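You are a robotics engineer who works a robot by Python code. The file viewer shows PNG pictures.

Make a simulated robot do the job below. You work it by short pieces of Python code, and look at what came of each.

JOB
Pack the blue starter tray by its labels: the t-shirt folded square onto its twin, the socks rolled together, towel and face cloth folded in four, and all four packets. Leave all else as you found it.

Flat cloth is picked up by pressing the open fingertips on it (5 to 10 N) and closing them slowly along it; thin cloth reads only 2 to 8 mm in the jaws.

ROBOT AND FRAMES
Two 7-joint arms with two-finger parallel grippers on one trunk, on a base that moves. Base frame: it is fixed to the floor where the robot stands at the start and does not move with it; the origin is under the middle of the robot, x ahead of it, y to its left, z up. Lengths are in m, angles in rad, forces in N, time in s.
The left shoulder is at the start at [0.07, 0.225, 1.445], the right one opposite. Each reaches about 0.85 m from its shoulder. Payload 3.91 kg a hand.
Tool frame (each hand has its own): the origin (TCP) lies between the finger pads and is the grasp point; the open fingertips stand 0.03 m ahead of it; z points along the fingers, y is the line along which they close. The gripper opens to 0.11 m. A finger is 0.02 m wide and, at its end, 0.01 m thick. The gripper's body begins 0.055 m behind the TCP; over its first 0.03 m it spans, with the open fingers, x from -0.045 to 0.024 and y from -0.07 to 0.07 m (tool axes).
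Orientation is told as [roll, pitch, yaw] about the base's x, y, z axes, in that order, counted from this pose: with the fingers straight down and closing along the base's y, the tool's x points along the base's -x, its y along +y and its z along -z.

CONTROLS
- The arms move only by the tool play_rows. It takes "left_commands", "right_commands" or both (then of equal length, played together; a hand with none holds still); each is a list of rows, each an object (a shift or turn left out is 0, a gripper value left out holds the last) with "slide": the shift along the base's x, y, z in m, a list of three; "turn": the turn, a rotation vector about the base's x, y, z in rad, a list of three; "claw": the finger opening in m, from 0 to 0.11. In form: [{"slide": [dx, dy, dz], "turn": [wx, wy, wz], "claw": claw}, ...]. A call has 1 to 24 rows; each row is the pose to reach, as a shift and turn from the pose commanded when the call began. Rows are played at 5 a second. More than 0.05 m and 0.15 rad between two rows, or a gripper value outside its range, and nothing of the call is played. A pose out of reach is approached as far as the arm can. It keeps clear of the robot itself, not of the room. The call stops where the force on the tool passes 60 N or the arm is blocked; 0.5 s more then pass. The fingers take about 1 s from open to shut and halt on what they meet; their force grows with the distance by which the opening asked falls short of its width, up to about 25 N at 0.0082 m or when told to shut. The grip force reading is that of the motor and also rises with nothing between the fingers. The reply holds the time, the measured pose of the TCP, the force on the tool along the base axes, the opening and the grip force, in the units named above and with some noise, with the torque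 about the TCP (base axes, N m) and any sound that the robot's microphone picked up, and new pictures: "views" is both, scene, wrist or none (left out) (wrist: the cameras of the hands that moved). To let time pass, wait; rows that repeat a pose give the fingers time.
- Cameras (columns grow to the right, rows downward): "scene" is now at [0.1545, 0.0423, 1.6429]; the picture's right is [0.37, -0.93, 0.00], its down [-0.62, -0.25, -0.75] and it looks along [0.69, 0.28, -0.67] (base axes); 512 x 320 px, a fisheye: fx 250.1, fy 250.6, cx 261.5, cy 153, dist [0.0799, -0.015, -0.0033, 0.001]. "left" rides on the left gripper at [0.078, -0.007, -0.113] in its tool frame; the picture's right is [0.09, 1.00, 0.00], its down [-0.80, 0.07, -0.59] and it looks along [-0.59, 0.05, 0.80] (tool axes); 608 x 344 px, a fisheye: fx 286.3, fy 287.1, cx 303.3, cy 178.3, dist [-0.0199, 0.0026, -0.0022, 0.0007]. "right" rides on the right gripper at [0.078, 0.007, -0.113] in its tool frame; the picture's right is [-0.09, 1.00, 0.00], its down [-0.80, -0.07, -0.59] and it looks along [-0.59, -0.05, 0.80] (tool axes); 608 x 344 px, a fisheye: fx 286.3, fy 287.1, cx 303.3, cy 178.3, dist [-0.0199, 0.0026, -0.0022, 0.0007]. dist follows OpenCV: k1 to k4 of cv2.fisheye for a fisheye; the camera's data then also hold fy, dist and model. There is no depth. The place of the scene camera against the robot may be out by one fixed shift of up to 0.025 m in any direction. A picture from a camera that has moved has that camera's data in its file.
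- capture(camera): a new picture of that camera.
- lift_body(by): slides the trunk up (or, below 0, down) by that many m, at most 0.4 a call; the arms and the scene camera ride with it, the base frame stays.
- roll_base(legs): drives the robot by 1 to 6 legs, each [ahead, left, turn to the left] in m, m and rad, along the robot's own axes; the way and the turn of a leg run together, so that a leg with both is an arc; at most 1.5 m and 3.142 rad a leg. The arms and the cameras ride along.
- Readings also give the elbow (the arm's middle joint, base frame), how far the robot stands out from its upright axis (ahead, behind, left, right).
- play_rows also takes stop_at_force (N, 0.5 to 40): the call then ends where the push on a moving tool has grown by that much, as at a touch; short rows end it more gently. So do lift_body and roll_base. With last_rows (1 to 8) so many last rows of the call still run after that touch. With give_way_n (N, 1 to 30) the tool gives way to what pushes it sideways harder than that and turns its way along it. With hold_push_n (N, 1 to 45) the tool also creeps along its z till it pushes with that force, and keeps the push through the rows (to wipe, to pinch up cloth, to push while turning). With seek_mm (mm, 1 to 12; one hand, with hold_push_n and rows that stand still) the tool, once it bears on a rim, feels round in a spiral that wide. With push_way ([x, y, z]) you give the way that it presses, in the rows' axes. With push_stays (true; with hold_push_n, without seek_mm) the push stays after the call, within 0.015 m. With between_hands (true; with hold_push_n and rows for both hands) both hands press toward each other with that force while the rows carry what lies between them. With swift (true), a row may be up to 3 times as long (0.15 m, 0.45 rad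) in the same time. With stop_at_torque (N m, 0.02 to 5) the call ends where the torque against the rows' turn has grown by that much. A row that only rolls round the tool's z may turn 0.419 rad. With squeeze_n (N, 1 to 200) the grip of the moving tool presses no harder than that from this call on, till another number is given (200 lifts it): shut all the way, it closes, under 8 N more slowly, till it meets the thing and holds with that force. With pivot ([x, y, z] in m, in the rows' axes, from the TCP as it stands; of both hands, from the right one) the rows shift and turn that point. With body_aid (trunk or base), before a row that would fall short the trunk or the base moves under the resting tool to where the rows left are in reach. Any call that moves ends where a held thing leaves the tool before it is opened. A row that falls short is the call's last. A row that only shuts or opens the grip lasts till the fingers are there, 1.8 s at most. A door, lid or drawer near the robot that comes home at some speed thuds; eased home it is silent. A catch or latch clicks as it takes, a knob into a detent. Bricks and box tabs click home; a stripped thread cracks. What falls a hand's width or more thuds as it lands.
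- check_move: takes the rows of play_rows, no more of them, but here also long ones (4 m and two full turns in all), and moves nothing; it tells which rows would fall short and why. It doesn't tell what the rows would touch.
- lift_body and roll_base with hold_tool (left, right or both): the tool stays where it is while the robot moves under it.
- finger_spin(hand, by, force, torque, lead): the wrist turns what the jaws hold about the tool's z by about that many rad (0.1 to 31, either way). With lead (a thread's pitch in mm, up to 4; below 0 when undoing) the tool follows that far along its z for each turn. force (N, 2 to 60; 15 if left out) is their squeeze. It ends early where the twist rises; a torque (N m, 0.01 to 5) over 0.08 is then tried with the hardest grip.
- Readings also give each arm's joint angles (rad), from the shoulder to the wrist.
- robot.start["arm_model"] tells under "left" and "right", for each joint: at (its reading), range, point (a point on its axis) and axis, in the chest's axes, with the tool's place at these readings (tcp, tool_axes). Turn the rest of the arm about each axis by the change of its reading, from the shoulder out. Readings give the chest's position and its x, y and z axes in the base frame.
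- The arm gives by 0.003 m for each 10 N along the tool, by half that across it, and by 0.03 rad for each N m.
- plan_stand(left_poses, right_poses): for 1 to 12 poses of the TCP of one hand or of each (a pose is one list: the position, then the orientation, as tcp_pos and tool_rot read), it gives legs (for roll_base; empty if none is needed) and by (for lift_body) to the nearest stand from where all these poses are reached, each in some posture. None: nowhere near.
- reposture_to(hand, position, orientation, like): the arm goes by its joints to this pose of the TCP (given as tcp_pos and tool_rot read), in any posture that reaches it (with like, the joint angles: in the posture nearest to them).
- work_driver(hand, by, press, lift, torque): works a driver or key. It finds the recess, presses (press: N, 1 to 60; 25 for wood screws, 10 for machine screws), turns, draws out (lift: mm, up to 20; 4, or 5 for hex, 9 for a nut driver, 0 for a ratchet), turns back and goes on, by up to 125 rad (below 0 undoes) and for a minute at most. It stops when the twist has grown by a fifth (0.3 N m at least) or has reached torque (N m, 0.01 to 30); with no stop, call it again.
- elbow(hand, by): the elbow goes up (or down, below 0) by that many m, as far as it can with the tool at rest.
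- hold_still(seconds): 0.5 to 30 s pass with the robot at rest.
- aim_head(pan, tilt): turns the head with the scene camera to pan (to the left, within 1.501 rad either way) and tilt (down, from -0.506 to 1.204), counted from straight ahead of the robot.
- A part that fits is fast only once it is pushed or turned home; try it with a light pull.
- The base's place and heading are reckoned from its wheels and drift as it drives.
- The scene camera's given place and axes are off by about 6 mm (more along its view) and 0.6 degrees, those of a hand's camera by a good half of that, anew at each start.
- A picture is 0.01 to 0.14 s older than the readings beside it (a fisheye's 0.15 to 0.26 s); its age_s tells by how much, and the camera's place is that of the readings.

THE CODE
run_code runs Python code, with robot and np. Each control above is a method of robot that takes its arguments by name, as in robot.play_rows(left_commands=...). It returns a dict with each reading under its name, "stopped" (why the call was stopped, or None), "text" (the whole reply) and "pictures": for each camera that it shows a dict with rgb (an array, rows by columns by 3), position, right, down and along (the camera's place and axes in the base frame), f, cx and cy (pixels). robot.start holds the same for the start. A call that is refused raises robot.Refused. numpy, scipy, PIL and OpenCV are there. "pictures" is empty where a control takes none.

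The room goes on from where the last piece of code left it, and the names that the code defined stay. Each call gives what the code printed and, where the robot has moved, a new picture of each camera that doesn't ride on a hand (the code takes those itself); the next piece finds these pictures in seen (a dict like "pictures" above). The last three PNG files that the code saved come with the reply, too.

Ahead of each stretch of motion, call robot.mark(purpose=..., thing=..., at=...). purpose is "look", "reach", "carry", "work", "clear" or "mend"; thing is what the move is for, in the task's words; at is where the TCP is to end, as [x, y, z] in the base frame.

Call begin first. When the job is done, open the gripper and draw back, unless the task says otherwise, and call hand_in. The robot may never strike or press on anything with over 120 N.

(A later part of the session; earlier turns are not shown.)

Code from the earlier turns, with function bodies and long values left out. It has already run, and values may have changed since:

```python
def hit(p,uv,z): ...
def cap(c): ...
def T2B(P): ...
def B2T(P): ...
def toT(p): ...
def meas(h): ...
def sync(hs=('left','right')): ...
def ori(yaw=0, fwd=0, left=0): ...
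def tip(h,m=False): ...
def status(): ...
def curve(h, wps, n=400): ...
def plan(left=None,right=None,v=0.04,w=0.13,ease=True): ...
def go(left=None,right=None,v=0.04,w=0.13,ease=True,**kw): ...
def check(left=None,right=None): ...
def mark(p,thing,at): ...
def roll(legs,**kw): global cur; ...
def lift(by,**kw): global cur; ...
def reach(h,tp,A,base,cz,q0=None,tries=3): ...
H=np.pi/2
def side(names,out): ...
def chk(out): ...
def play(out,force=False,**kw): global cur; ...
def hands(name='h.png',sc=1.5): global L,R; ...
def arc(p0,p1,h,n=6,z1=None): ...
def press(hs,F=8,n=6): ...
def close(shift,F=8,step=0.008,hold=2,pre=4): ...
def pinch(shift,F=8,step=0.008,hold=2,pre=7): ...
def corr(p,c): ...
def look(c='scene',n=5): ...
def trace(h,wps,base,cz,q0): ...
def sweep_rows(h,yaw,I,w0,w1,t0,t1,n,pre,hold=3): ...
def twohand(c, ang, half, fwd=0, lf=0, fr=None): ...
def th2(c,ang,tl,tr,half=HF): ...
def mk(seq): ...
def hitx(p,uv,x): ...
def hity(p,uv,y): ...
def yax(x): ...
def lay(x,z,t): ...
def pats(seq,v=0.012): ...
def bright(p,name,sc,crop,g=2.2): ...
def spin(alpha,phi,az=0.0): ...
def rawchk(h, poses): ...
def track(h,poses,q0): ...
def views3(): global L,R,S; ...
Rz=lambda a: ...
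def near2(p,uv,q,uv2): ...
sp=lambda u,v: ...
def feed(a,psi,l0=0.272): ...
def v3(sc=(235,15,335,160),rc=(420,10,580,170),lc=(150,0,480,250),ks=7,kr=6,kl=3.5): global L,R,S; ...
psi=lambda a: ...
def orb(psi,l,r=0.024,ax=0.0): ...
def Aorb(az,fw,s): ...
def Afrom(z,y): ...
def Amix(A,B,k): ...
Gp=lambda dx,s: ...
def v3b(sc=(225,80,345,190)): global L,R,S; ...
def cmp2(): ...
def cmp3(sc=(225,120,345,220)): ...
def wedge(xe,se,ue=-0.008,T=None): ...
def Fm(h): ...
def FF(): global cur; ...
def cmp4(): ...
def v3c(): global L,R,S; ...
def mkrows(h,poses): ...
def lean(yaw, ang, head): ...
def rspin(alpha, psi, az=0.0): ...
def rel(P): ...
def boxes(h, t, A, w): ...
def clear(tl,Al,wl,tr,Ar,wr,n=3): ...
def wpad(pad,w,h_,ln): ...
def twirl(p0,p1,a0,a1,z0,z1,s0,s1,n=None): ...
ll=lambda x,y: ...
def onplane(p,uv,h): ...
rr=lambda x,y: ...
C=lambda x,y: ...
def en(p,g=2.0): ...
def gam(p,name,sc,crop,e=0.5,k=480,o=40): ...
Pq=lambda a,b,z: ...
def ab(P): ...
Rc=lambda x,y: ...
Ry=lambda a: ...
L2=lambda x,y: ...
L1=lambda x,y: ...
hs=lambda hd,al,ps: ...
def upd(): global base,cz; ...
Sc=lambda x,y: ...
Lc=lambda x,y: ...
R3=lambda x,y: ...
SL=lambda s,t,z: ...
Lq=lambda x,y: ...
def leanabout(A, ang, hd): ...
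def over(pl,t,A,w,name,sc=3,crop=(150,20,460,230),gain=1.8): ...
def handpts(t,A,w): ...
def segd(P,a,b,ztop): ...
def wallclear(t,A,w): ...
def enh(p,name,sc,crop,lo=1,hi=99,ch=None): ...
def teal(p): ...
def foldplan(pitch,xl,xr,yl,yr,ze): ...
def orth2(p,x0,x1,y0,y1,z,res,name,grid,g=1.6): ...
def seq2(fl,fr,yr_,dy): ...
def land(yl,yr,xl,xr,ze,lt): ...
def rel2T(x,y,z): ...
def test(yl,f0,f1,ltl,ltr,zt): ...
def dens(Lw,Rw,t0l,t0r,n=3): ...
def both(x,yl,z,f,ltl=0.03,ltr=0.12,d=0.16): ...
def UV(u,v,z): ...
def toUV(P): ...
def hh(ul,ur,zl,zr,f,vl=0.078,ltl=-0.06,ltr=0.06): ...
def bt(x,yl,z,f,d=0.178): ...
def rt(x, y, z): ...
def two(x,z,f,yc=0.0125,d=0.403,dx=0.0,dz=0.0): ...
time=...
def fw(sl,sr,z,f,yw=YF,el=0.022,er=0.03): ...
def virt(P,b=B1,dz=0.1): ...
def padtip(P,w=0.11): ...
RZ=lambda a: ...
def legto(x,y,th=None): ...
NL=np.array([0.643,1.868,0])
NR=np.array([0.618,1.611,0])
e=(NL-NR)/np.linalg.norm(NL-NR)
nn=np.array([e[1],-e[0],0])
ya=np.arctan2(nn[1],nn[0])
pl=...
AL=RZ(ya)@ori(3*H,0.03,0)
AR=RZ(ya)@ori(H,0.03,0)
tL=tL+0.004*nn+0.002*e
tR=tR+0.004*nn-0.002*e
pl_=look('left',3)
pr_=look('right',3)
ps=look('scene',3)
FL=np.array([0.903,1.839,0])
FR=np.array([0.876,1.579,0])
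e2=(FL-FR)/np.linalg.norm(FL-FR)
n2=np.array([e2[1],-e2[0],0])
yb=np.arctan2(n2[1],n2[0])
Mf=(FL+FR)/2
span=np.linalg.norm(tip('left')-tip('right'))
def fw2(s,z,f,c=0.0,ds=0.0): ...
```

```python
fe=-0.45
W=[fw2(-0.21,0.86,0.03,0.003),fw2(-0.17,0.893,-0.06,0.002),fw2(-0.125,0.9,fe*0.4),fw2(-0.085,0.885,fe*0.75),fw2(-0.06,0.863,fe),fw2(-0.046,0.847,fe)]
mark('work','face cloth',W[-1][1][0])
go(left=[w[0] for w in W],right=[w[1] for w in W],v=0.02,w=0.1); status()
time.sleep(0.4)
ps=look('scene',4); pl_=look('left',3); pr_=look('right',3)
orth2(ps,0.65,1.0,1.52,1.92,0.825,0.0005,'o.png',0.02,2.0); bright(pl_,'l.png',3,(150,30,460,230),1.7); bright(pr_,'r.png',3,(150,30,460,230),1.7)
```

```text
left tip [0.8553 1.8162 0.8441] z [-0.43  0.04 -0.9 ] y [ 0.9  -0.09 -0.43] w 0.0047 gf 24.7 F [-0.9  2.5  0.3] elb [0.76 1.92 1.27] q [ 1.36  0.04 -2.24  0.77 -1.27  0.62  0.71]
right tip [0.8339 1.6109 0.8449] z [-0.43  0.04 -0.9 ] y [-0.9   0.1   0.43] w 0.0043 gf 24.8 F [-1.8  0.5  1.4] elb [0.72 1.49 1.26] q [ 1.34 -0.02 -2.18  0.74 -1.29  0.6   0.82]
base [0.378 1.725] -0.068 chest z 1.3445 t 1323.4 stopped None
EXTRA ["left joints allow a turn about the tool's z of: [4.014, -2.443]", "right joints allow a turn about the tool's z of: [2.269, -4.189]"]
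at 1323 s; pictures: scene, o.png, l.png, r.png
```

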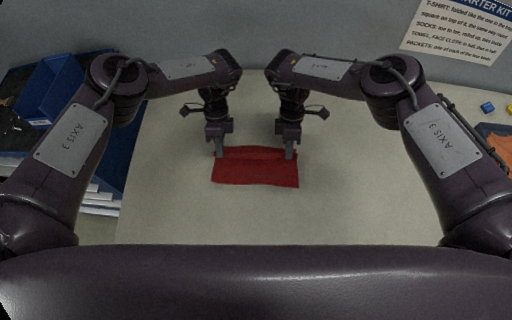

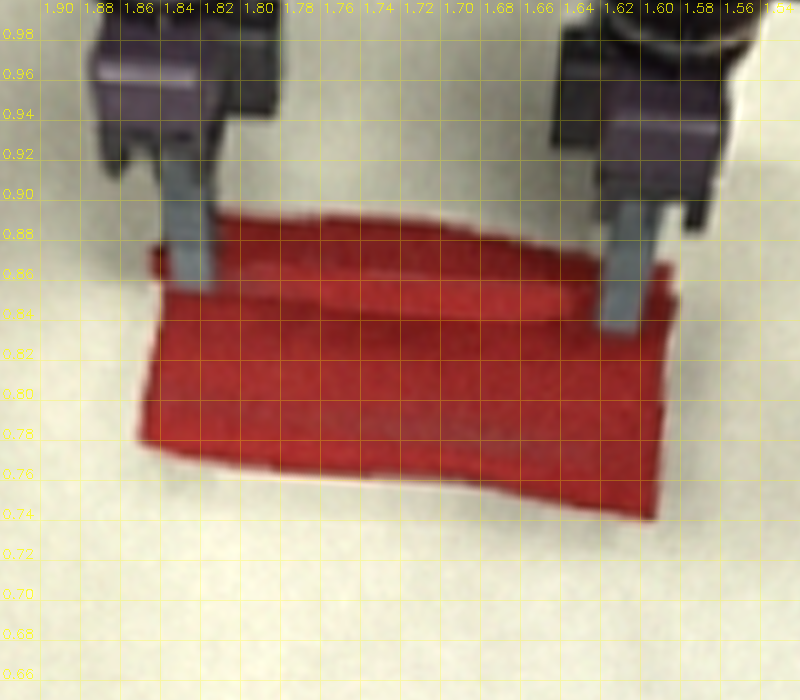

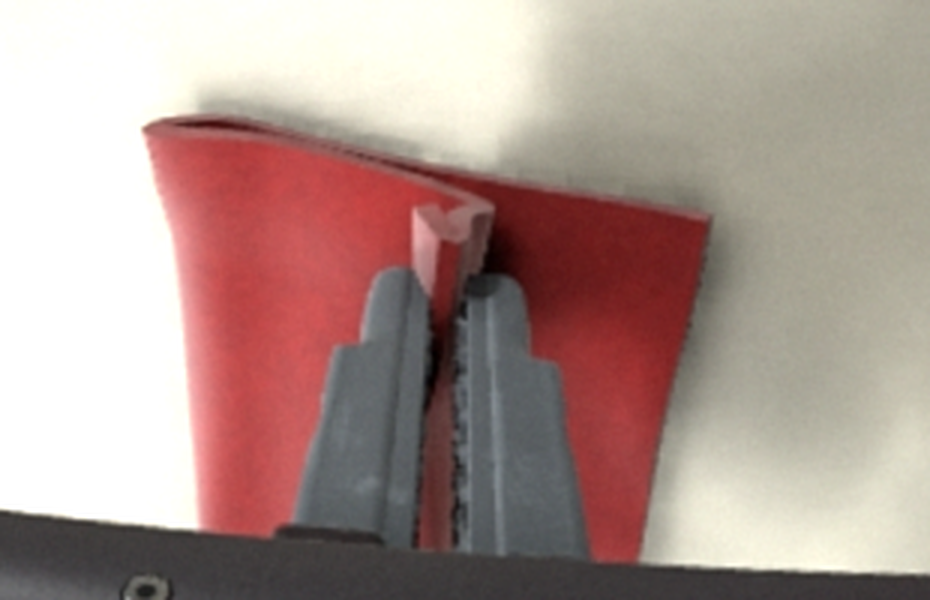

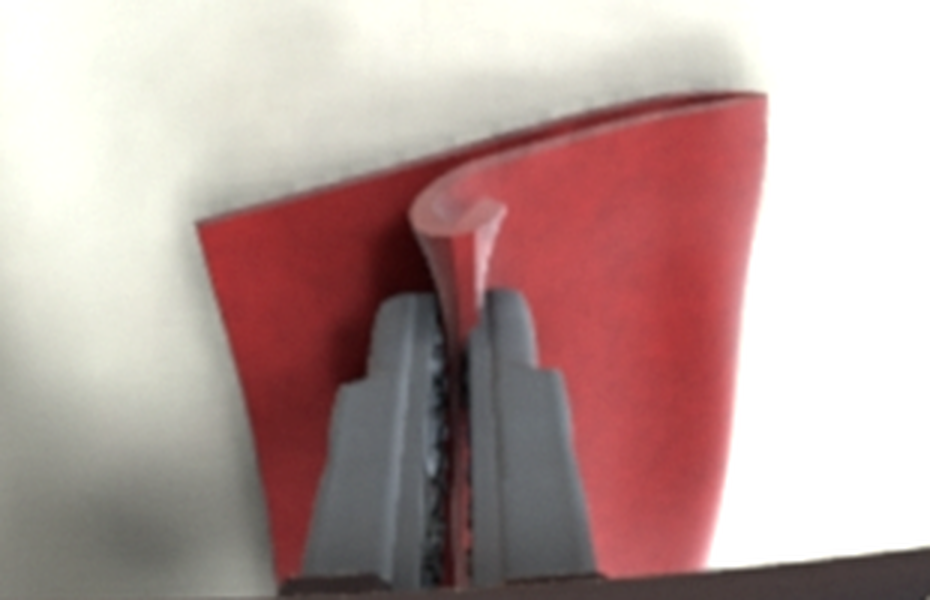

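```python
print(hit(pl_,(150+710/3-.3,30+216/3-.3),0.822),hit(pr_,(150+196/3-.3,30+222/3-.3),0.822))
w1=fw2(-0.039,0.841,fe,0.0,-0.002); w2=fw2(-0.034,0.849,fe,0,-0.002); w3=fw2(-0.002,0.885,fe*0.7)
go(left=[w1[0],(w2[0][0],None,0.04)],right=[w1[1],(w2[1][0],None,0.04)],v=0.012,w=0.1)
L=[(w3[0][0],w3[0][1],0.044),((0.88,1.87,0.94),ori(3*H-0.1,-0.1,0),0.044),((0.82,1.93,0.98),ori(3*H-0.1,0.08,0),0.044)]
R=[(w3[1][0],w3[1][1],0.044),((0.85,1.60,0.925),ori(H+0.6,-0.12,0),0.055),((0.81,1.605,0.90),ori(np.pi-0.1,0,0.04),0.065)]
pl=plan(left=L,right=R,w=0.14); t=chk(pl); print(t)
if 'every row is in reach' in t:
    mark('reach','face cloth',R[-1][0]); play(pl,force=True); status()
    ps=look('scene',4); pr_=look('right',3); pl_=look('left',3)
    orth2(ps,0.65,1.0,1.52,1.92,0.825,0.0005,'o.png',0.02,2.0); bright(pr_,'r.png',2,None,1.6); bright(pl_,'l.png',2,None,1.6)
```

```text
[[0.8973 1.8401 0.822 ]] [[0.8722 1.5794 0.822 ]]
every row is in reach
left tip [0.8206 1.9297 0.9779] z [ 0.08 -0.01 -1.  ] y [ 0.99 -0.1   0.08] w 0.0437 gf 0.1 F [ 0.7  0.9 -0.1] elb [0.66 2.17 1.37] q [ 1.8   0.96 -2.09  2.04 -1.18 -0.1   1.01]
right tip [0.8112 1.6039 0.8981] z [-0.    0.04 -1.  ] y [-0.1  -0.99 -0.04] w 0.0655 gf 0.0 F [-2.4 -1.   0.6] elb [0.71 1.38 1.36] q [ 1.7   0.36 -2.25  1.73 -0.89  0.03 -0.2 ]
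base [0.378 1.725] -0.068 chest z 1.3414 t 1329.3 stopped None
EXTRA ["left joints allow a turn about the tool's z of: [4.014, -1.92]", "right joints allow a turn about the tool's z of: [3.491, -2.967]"]
at 1329 s; pictures: scene, o.png, r.png, l.png
```

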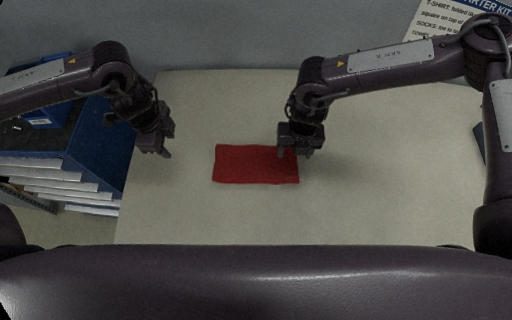

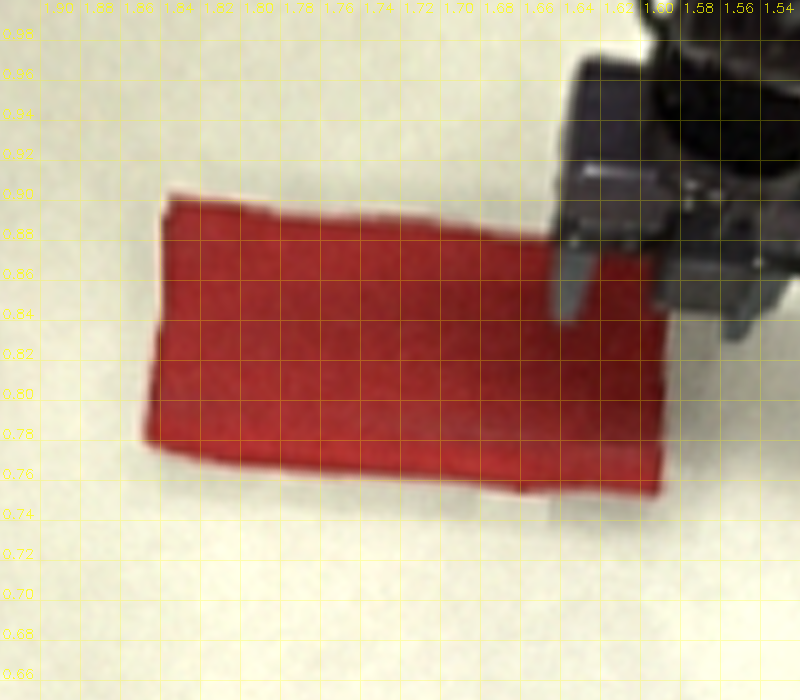

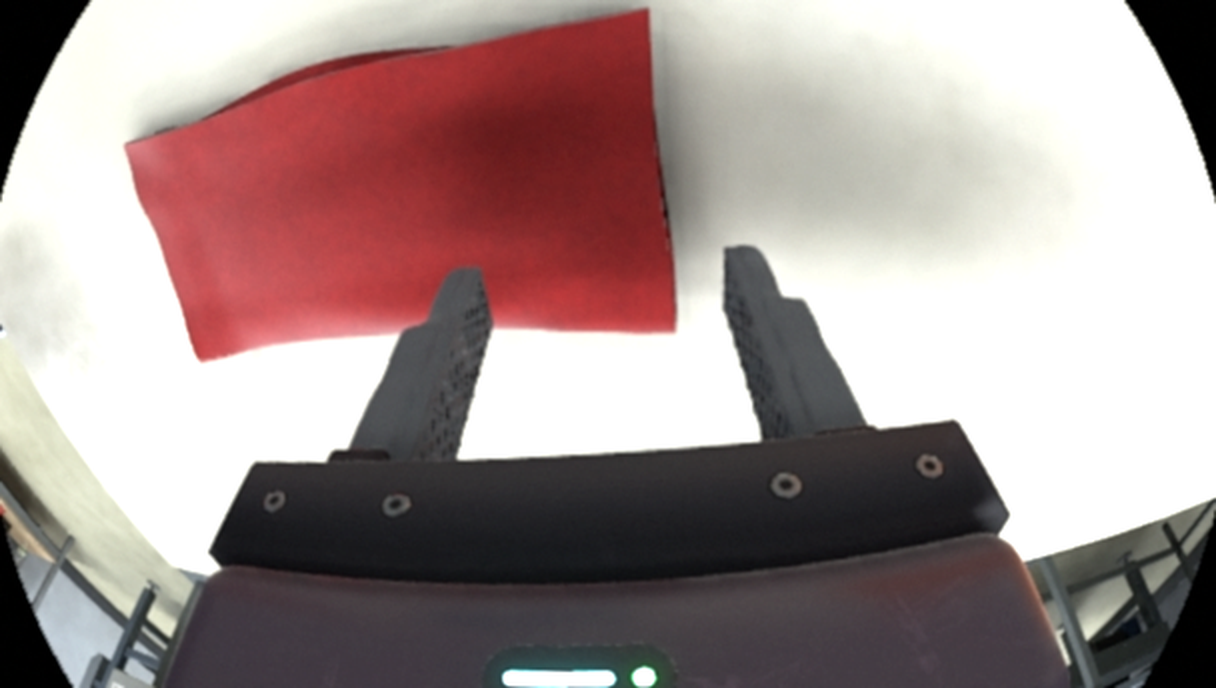

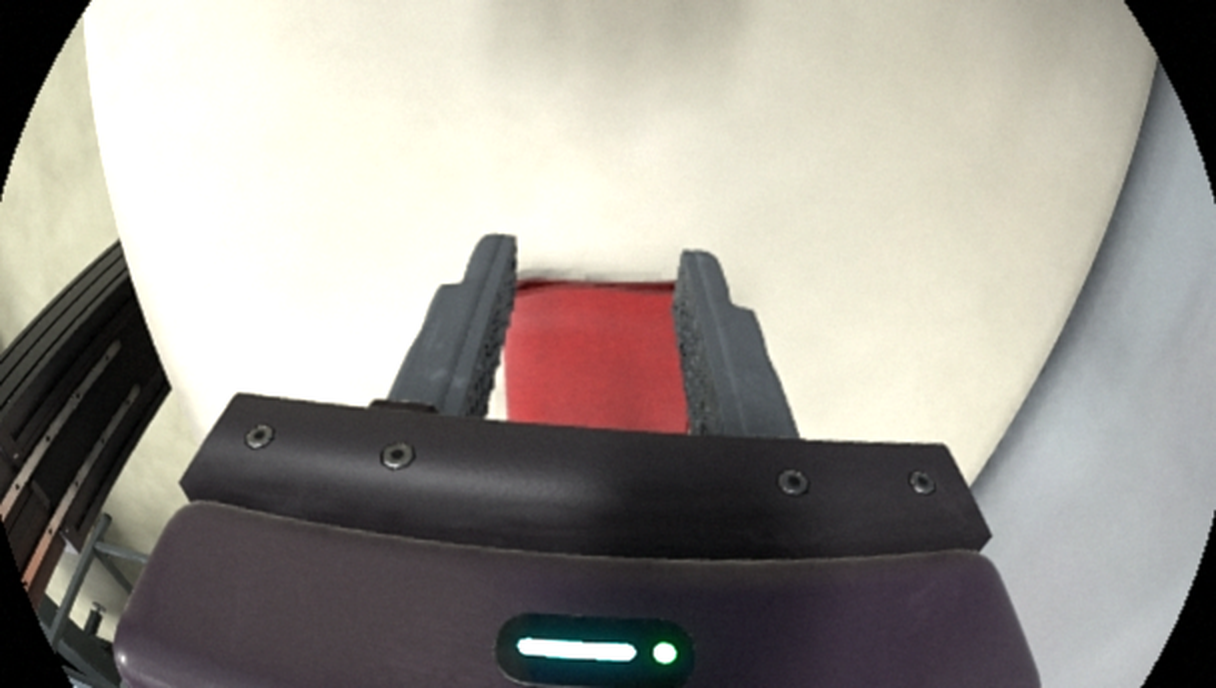

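```python
Ea=hit(pr_,(324,4.5),0.825)[0]; Eb=hit(pr_,(337.5,165.5),0.827)[0]; Em=hit(pr_,(329.5,80),0.825)[0]; print(Ea,Eb,Em, hit(pr_,(62.5,72),0.825),hit(pr_,(100,180),0.827))
mid=(Ea+Eb)/2; ax=np.array([0.09,0.996,0]); AE=RZ(-0.09)@ori(np.pi,0,0.05)
tE=np.array([mid[0],Em[1],0])+ax*0.0225+[0,0,0.831]; print(tE)
over(pr_,tE-[0,0,0.007],AE,0.058,'r.png',gain=1.4)
go(right=[(tE,AE,0.058)],v=0.025)
pinch({'right':0.025*ax},F=7,step=0.006,pre=5); sync(); status()
pr_=look('right',3); ps=look('scene',3); bright(pr_,'r2.png',3,(100,0,460,230),1.8); orth2(ps,0.65,1.0,1.52,1.92,0.825,0.0005,'o.png',0.02,2.0)
```

```text
[0.8805 1.578  0.825 ] [0.7421 1.5882 0.827 ] [0.8213 1.5838 0.825 ] [[0.9048 1.8393 0.825 ]] [[0.7701 1.8626 0.827 ]]
[0.8133 1.6062 0.831 ]
left tip [0.8202 1.9298 0.978 ] z [ 0.08 -0.01 -1.  ] y [ 0.99 -0.1   0.08] w 0.0437 gf 0.0 F [-1.6  1.   0.5] elb [0.66 2.17 1.37] q [ 1.78  0.96 -2.08  2.03 -1.17 -0.11  1.  ]
right tip [0.8169 1.6287 0.8263] z [ 0.01  0.04 -1.  ] y [-0.09 -0.99 -0.04] w 0.0082 gf 25.6 F [-1.5 -1.2  6.6] elb [0.72 1.41 1.29] q [ 1.43  0.28 -2.16  1.48 -0.89 -0.07 -0.33]
base [0.378 1.725] -0.068 chest z 1.3447 t 1333.9 stopped None
EXTRA ["right joints allow a turn about the tool's z of: [3.84, -2.967]"]
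at 1334 s; pictures: scene, r.png, r2.png, o.png
```

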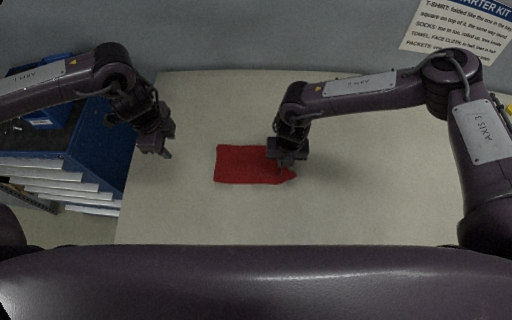

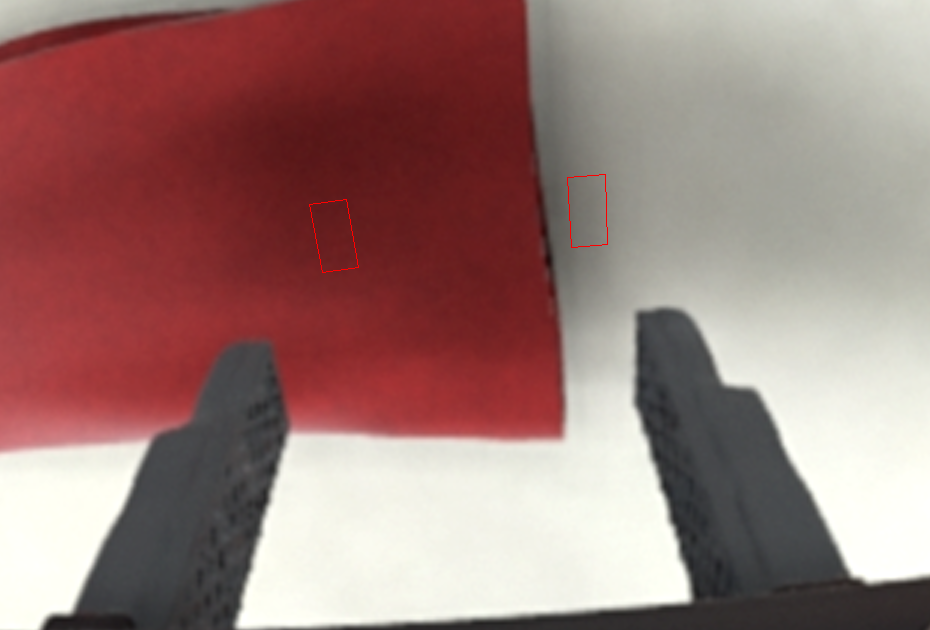

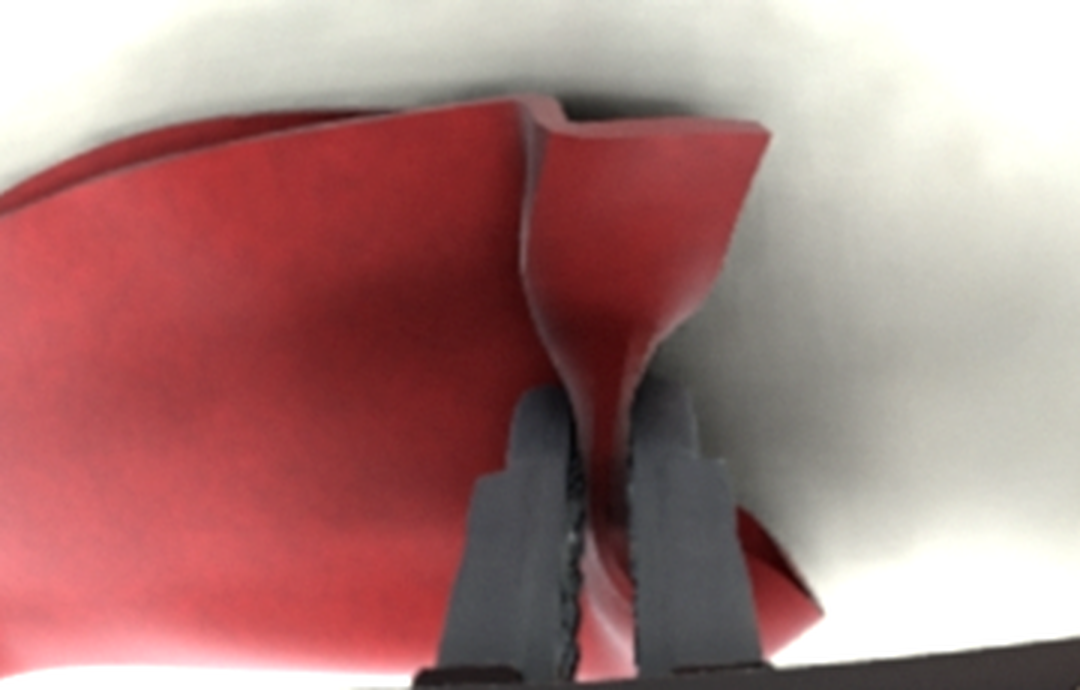

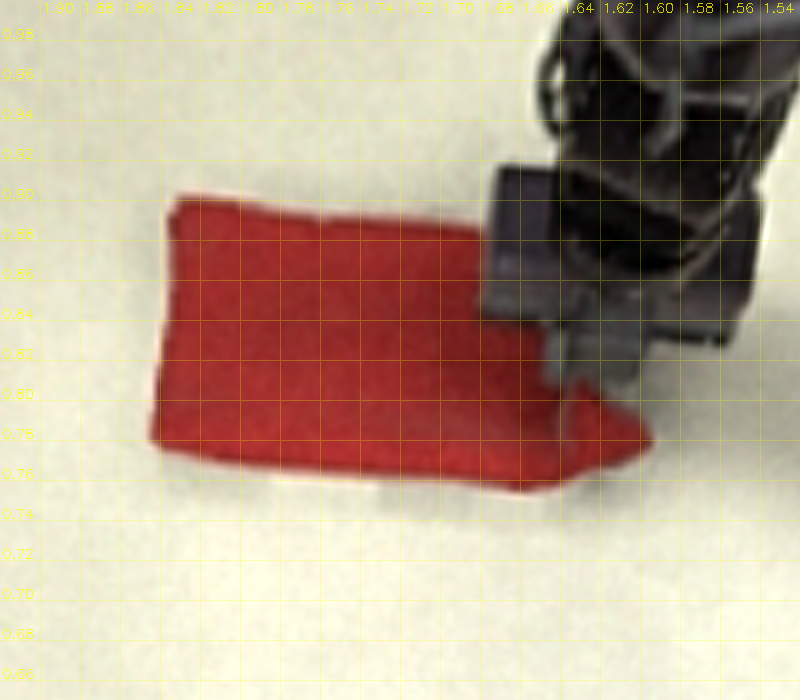

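```python
mark('carry','face cloth',(0.76,0.4,1.125))
lift(0.07); upd()
go(right=[((0.817,1.64,0.99),ori(np.pi-0.09,0,0.03),None),(rel2T(0.455,-0.11,1.075),ori(np.pi-0.08,0,0.0),None),(rel2T(0.46,-0.2,1.125),ori(np.pi-0.08,0,0),None)],v=0.035); status()
ps=look('scene',1); bright(ps,'s.png',4,(240,60,440,210),1.8); pr_=look('right',1); bright(pr_,'r.png',2,None,1.4)
```

```text
left tip [0.8208 1.9297 1.0476] z [ 0.08  0.   -1.  ] y [ 0.99 -0.09  0.08] w 0.0437 gf 0.0 F [-1.6  3.1 -0.8] elb [0.67 2.16 1.44] q [ 1.79  0.95 -2.09  2.03 -1.17 -0.11  1.01]
right tip [0.8238 1.4938 1.1254] z [ 0.  0. -1.] y [-0.09 -1.   -0.  ] w 0.0082 gf 25.2 F [-2.7  0.2 -0.8] elb [0.63 1.28 1.49] q [ 1.96  0.77 -2.05  1.91 -1.29  0.2  -0.46]
base [0.378 1.725] -0.068 chest z 1.4142 t 1337.9 stopped None
EXTRA ["right joints allow a turn about the tool's z of: [3.491, -2.618]"]
at 1338 s; pictures: scene, s.png, r.png
```

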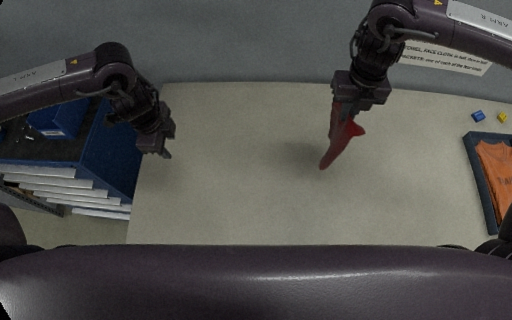

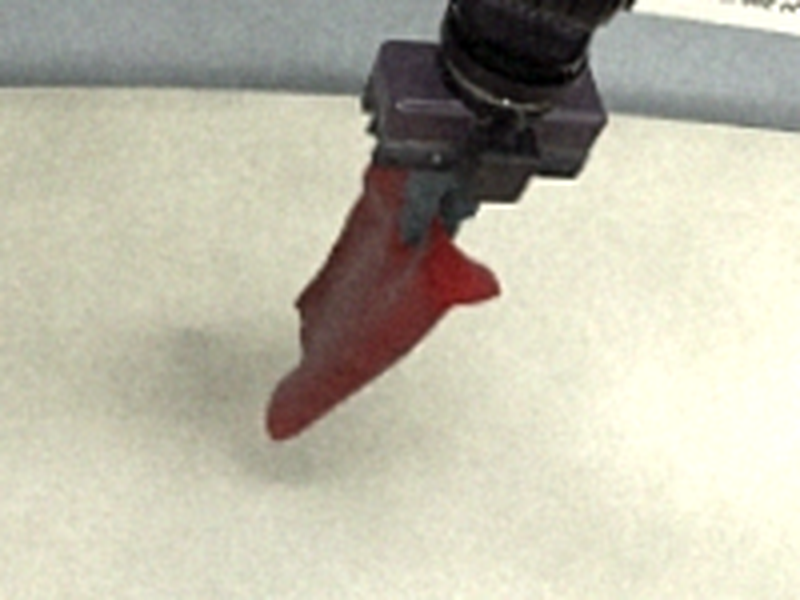

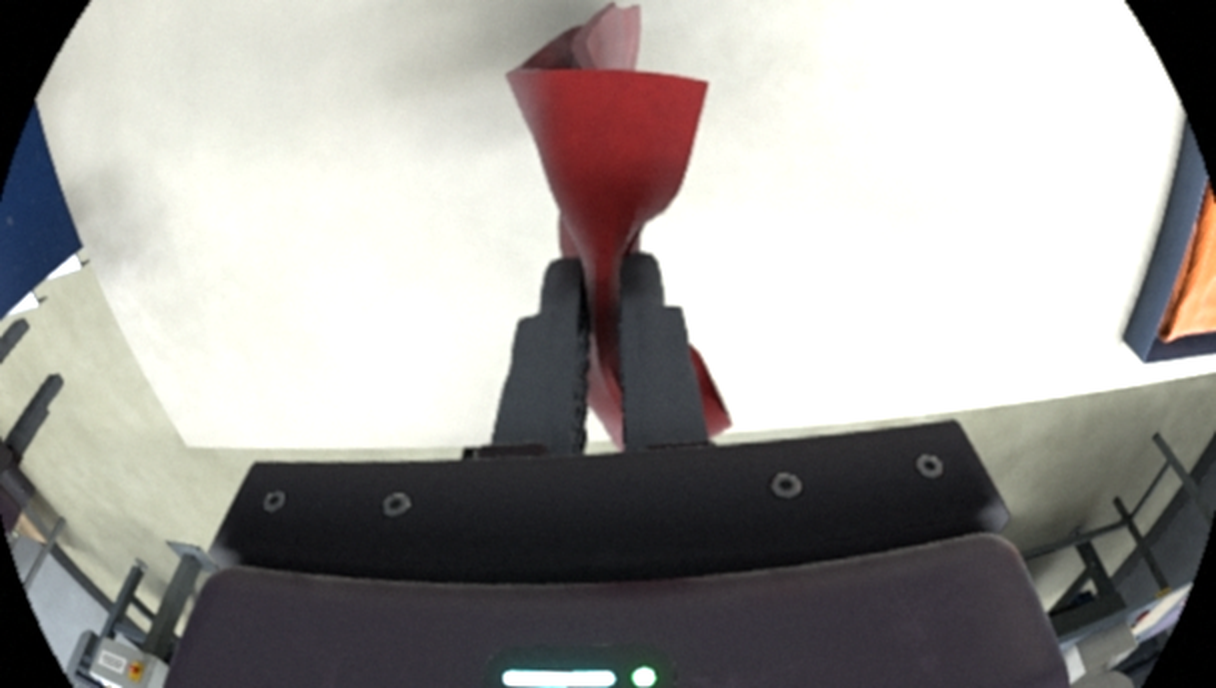

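```python
leg=legto(0.29,0.60); print(leg)
roll([leg]); upd(); status()
ps=look('scene',1); pr_=look('right',1)
bright(ps,'s.png',4,(240,60,440,230),1.8); bright(pr_,'r.png',2,None,1.5); orth2(ps,0.5,1.0,0.05,0.65,0.872,0.0007,'o.png',0.05,2.0)
```

```text
[-0.011814657629018815, -1.1284466420702497, 0.0]
left tip [0.7384 0.7846 1.0482] z [ 0.08  0.   -1.  ] y [ 0.99 -0.11  0.08] w 0.0437 gf 0.0 F [-0.5  0.6  1. ] elb [0.59 1.02 1.45] q [ 1.79  0.95 -2.09  2.03 -1.18 -0.11  1.01]
right tip [0.735  0.3491 1.125 ] z [ 0.    0.01 -1.  ] y [-0.1  -1.   -0.01] w 0.0082 gf 25.1 F [-1.8  0.5  0.2] elb [0.54 0.14 1.49] q [ 1.96  0.77 -2.05  1.91 -1.29  0.2  -0.46]
base [0.298 0.586] -0.085 chest z 1.4142 t 1346.8 stopped None
at 1347 s; pictures: scene, s.png, r.png, o.png
```

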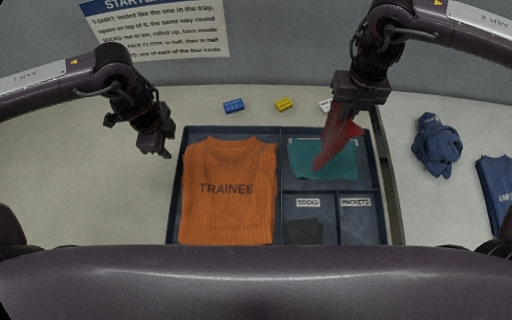

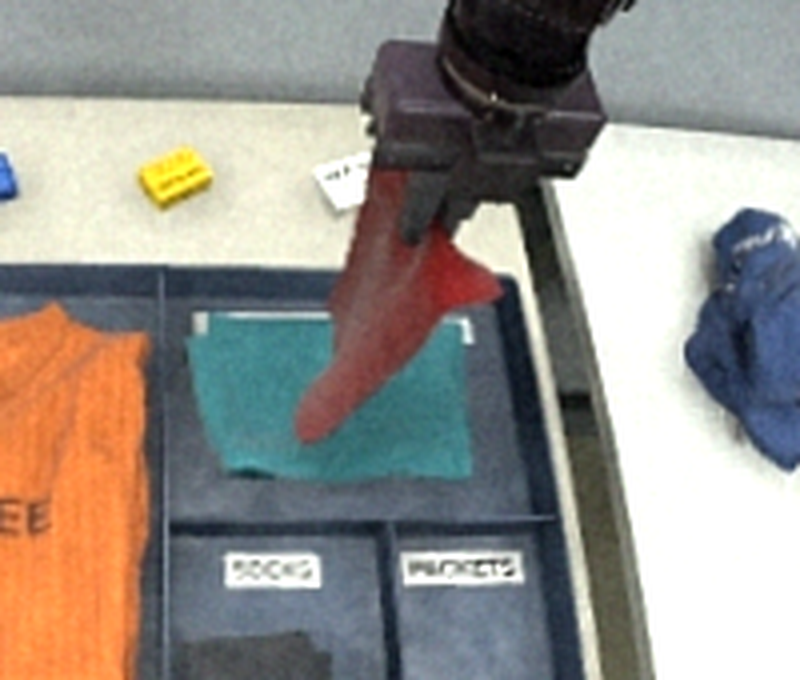

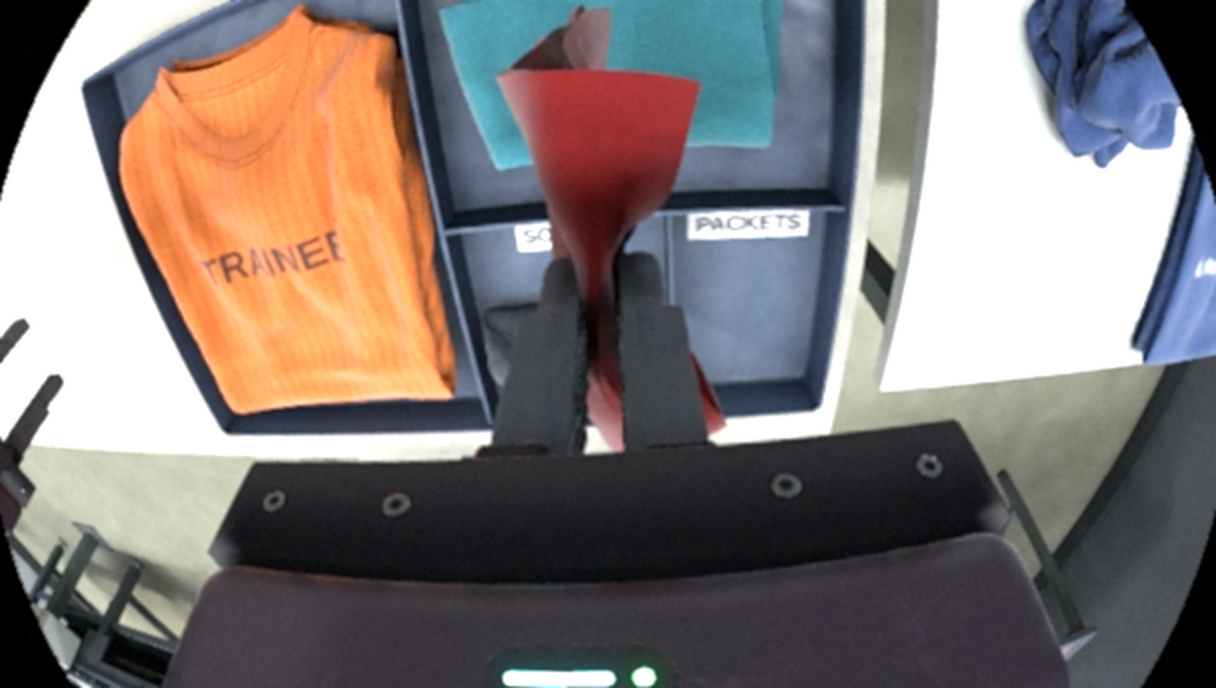

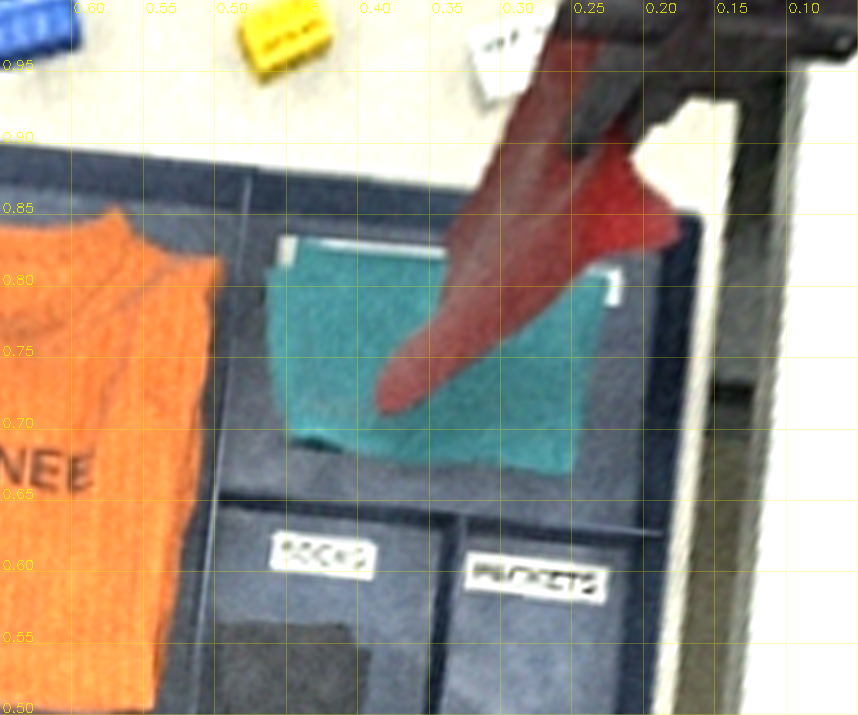

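```python
O=np.array([0.754,0.330]); TT=-0.095; ex=np.array([np.cos(TT),np.sin(TT)]); ey=np.array([-np.sin(TT),np.cos(TT)]); Y=np.pi+TT
print(near2(ps,(317,169),pr_,(283,128)))
mark('carry','face cloth',UV(0.012,0.09,0.935))
go(right=[(UV(0.0,-0.12,1.125),ori(Y+0.08,0,0),None),(UV(0.005,-0.235,1.115),ori(Y+0.15,0,0),None)],v=0.035)
lift(-0.06); upd()
go(right=[(UV(0.008,-0.165,1.045),ori(Y+0.1,0,0),None),(UV(0.012,-0.10,1.02),ori(Y+0.03,0,-0.03),None),(UV(0.014,-0.04,0.985),ori(Y,0,-0.08),None),(UV(0.014,0.02,0.953),ori(Y,0,-0.12),None),(UV(0.014,0.07,0.935),ori(Y,0,-0.15),None)],v=0.022); status()
ps=look('scene',3); pr_=look('right',2)
orth2(ps,0.6,0.9,0.14,0.5,0.842,0.0004,'o.png',0.02,1.8); bright(pr_,'r.png',2,None,1.5); orth2(pr_,0.6,0.9,0.14,0.5,0.842,0.0004,'o2.png',0.02,1.4)
```

```text
(array([0.674, 0.396, 0.965]), np.float64(0.0173))
left tip [0.7388 0.7868 0.9878] z [ 0.08  0.   -1.  ] y [ 0.99 -0.11  0.08] w 0.0437 gf 0.1 F [0.5 1.4 0.3] elb [0.59 1.02 1.38] q [ 1.78  0.95 -2.08  2.03 -1.18 -0.11  1.01]
right tip [0.7753 0.3981 0.9344] z [-0.   -0.14 -0.99] y [-0.09 -0.99  0.14] w 0.0082 gf 25.1 F [-1.2 -1.1 -0.4] elb [0.62 0.24 1.36] q [ 1.64  0.39 -2.1   1.53 -1.19  0.01 -0.42]
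base [0.298 0.586] -0.085 chest z 1.3543 t 1356.2 stopped None
EXTRA ["right joints allow a turn about the tool's z of: [3.491, -2.793]"]
at 1356 s; pictures: scene, o.png, r.png, o2.png
```

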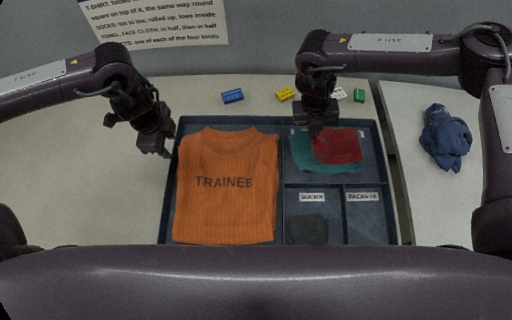

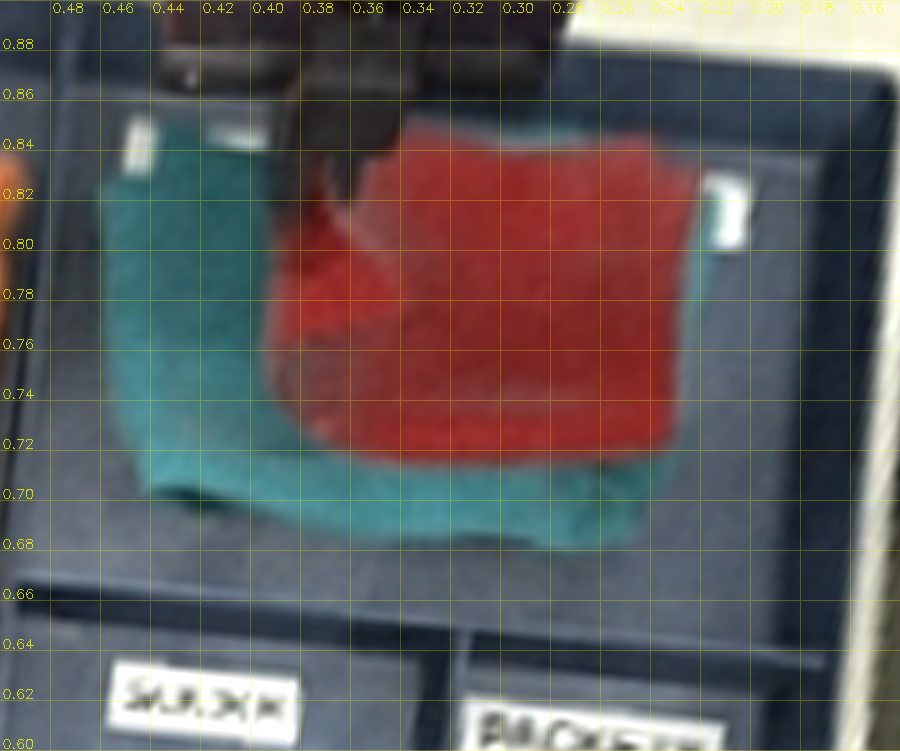

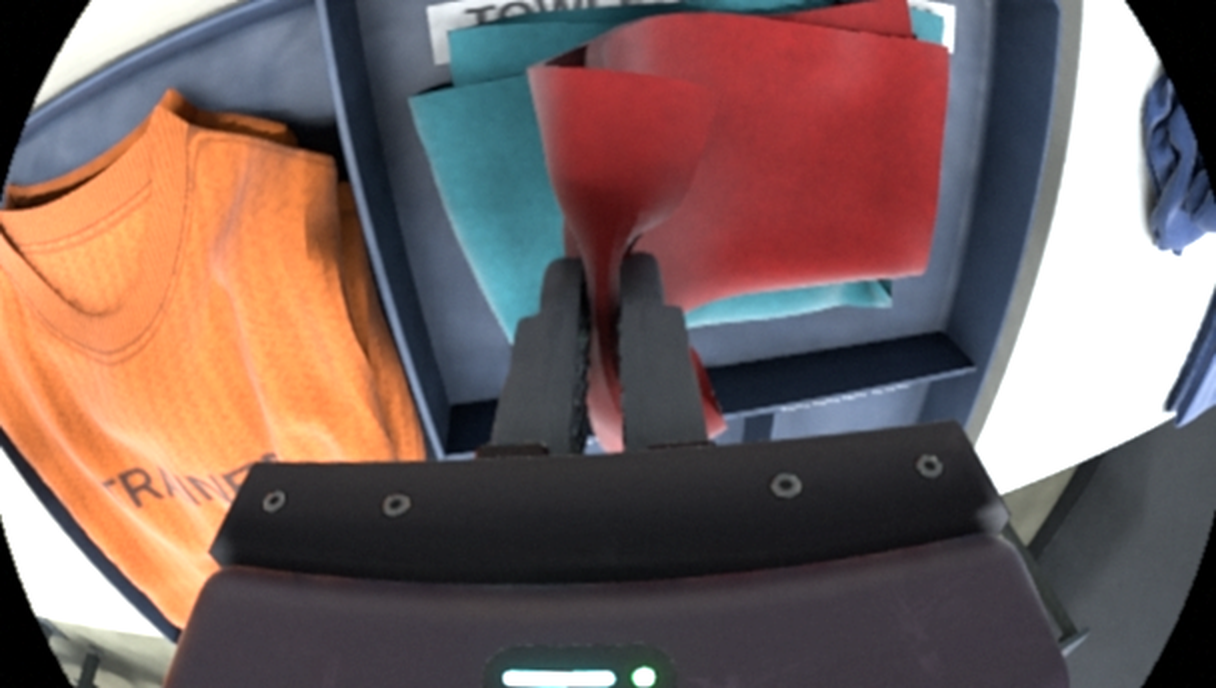

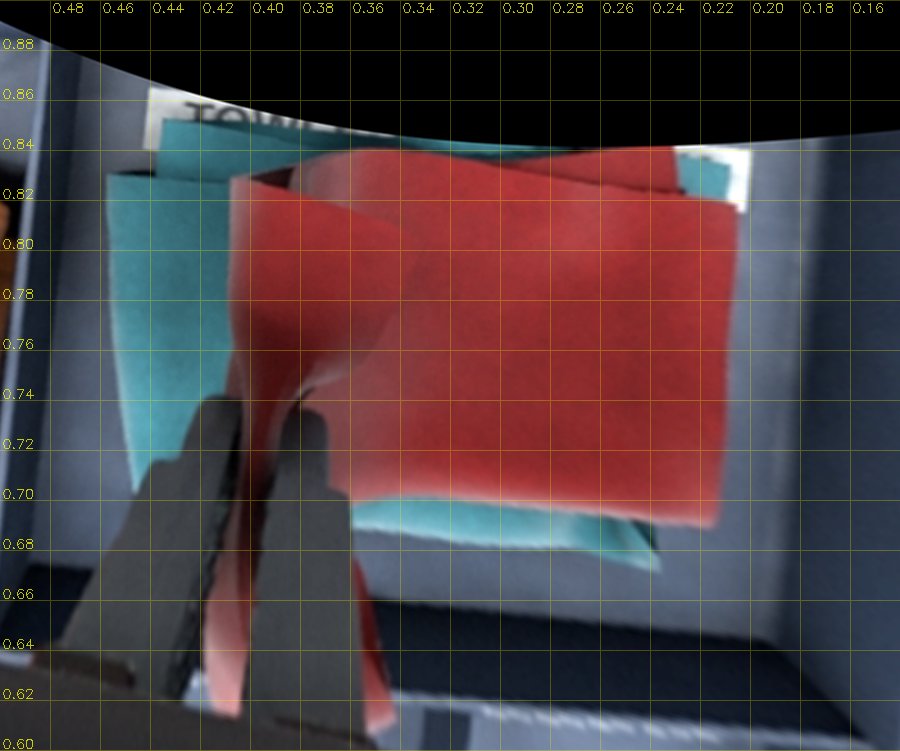

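```python
ps=look('scene',6); pr_=look('right',5)
bright(pr_,'r.png',6,(320,0,500,180),1.5); bright(ps,'s.png',12,(300,115,380,185),2.0)
```

```text
at 1356 s; pictures: r.png, s.png
```

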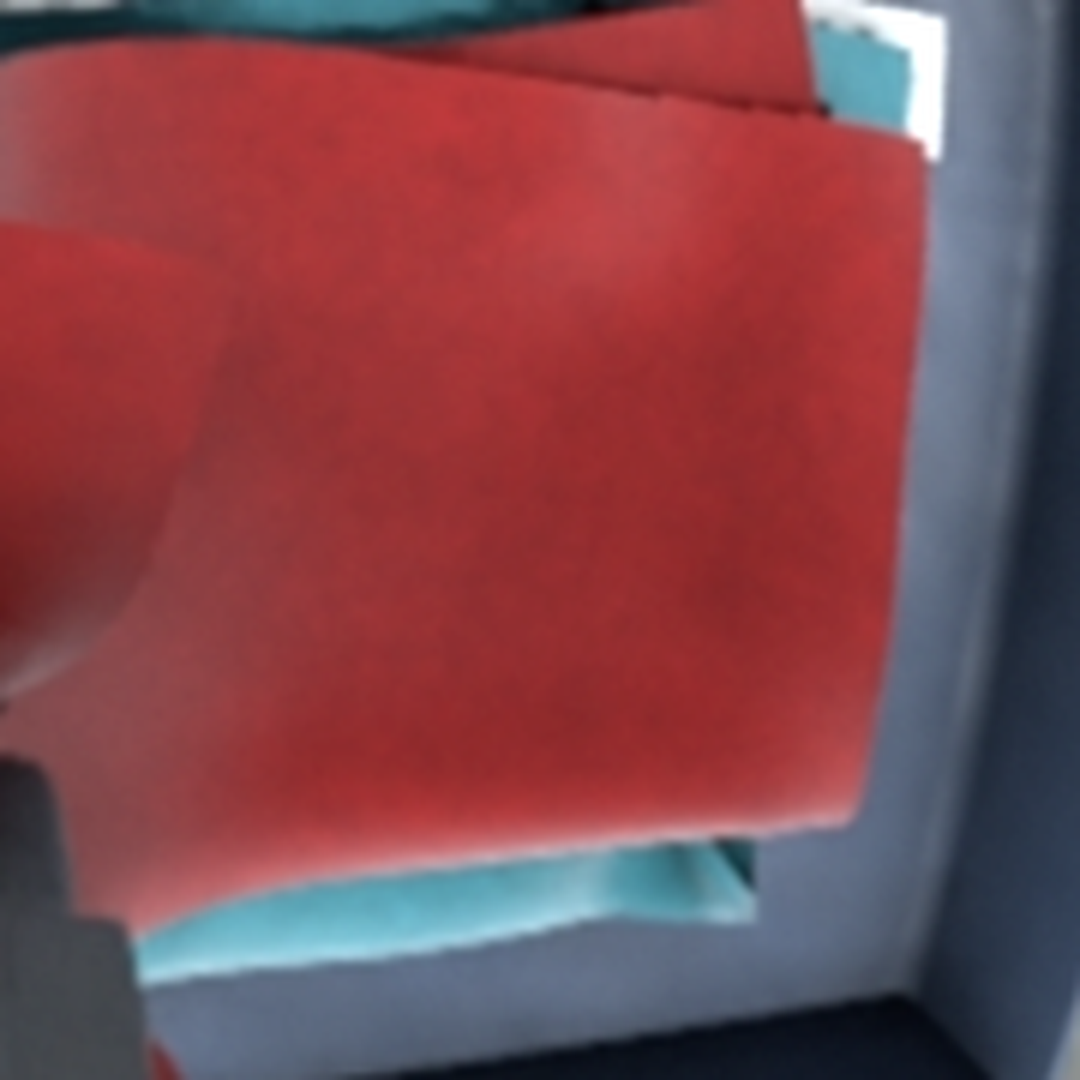

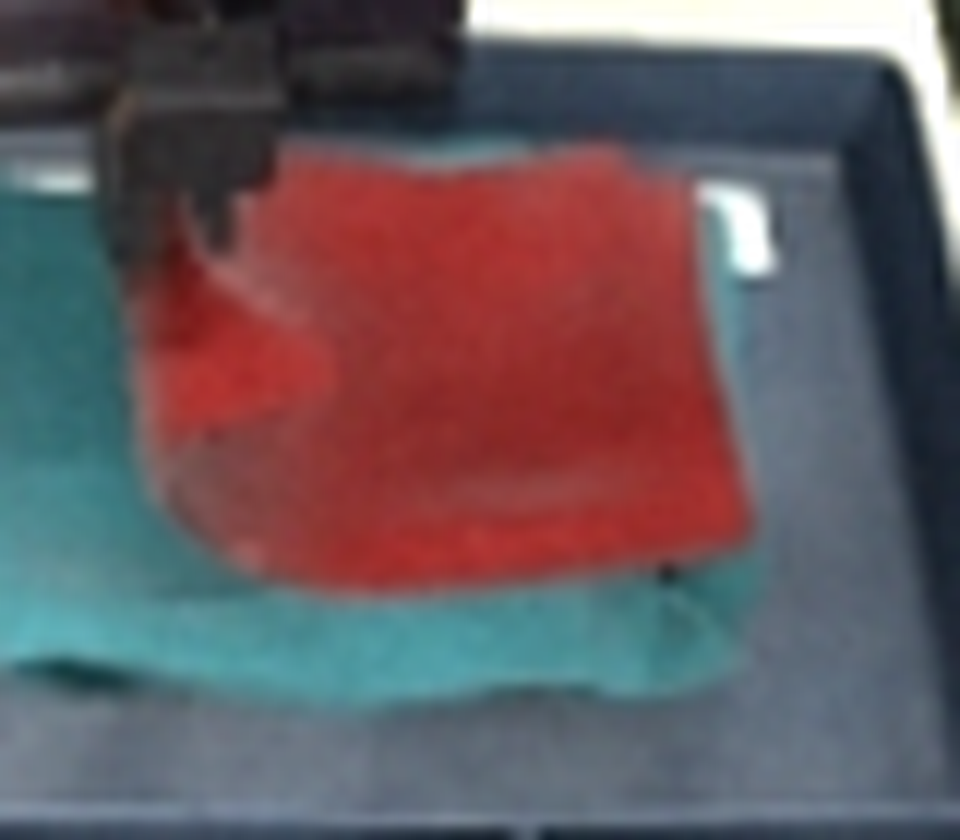

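```python
mark('mend','face cloth',UV(0.005,0.1,1.085))
go(right=[(UV(0.012,0.015,0.975),ori(Y,0,-0.08),None),(UV(0.01,-0.05,1.015),ori(Y,0,-0.02),None),(UV(0.008,-0.10,1.05),ori(Y,0,0),None),(UV(0.005,-0.09,1.085),ori(Y,0,0),None),(UV(0.005,0.0,1.095),ori(Y+0.05,0,0),None),(UV(0.005,0.115,1.09),ori(Y+0.1,0,0),None)],v=0.025); status()
time.sleep(0.8)
ps=look('scene',3); pr_=look('right',2)
bright(ps,'s.png',8,(270,80,390,190),2.0); bright(pr_,'r.png',2,None,1.5); orth2(pr_,0.6,0.9,0.14,0.5,0.838,0.0004,'o2.png',0.02,1.4)
```

```text
left tip [0.7385 0.7867 0.9879] z [ 0.08  0.   -1.  ] y [ 0.99 -0.11  0.08] w 0.0437 gf 0.1 F [-2.4  0.9  0.3] elb [0.59 1.02 1.38] q [ 1.78  0.95 -2.08  2.03 -1.18 -0.11  1.01]
right tip [0.7704 0.4435 1.0897] z [-0.  0. -1.] y [ 0.01 -1.   -0.  ] w 0.0082 gf 23.7 F [-1.5  1.   0.6] elb [0.59 0.22 1.46] q [ 2.01  0.44 -2.05  1.74 -1.22  0.35 -0.4 ]
base [0.298 0.586] -0.085 chest z 1.3547 t 1360.8 stopped None
EXTRA ["right joints allow a turn about the tool's z of: [3.491, -2.793]"]
at 1362 s; pictures: scene, s.png, r.png, o2.png
```

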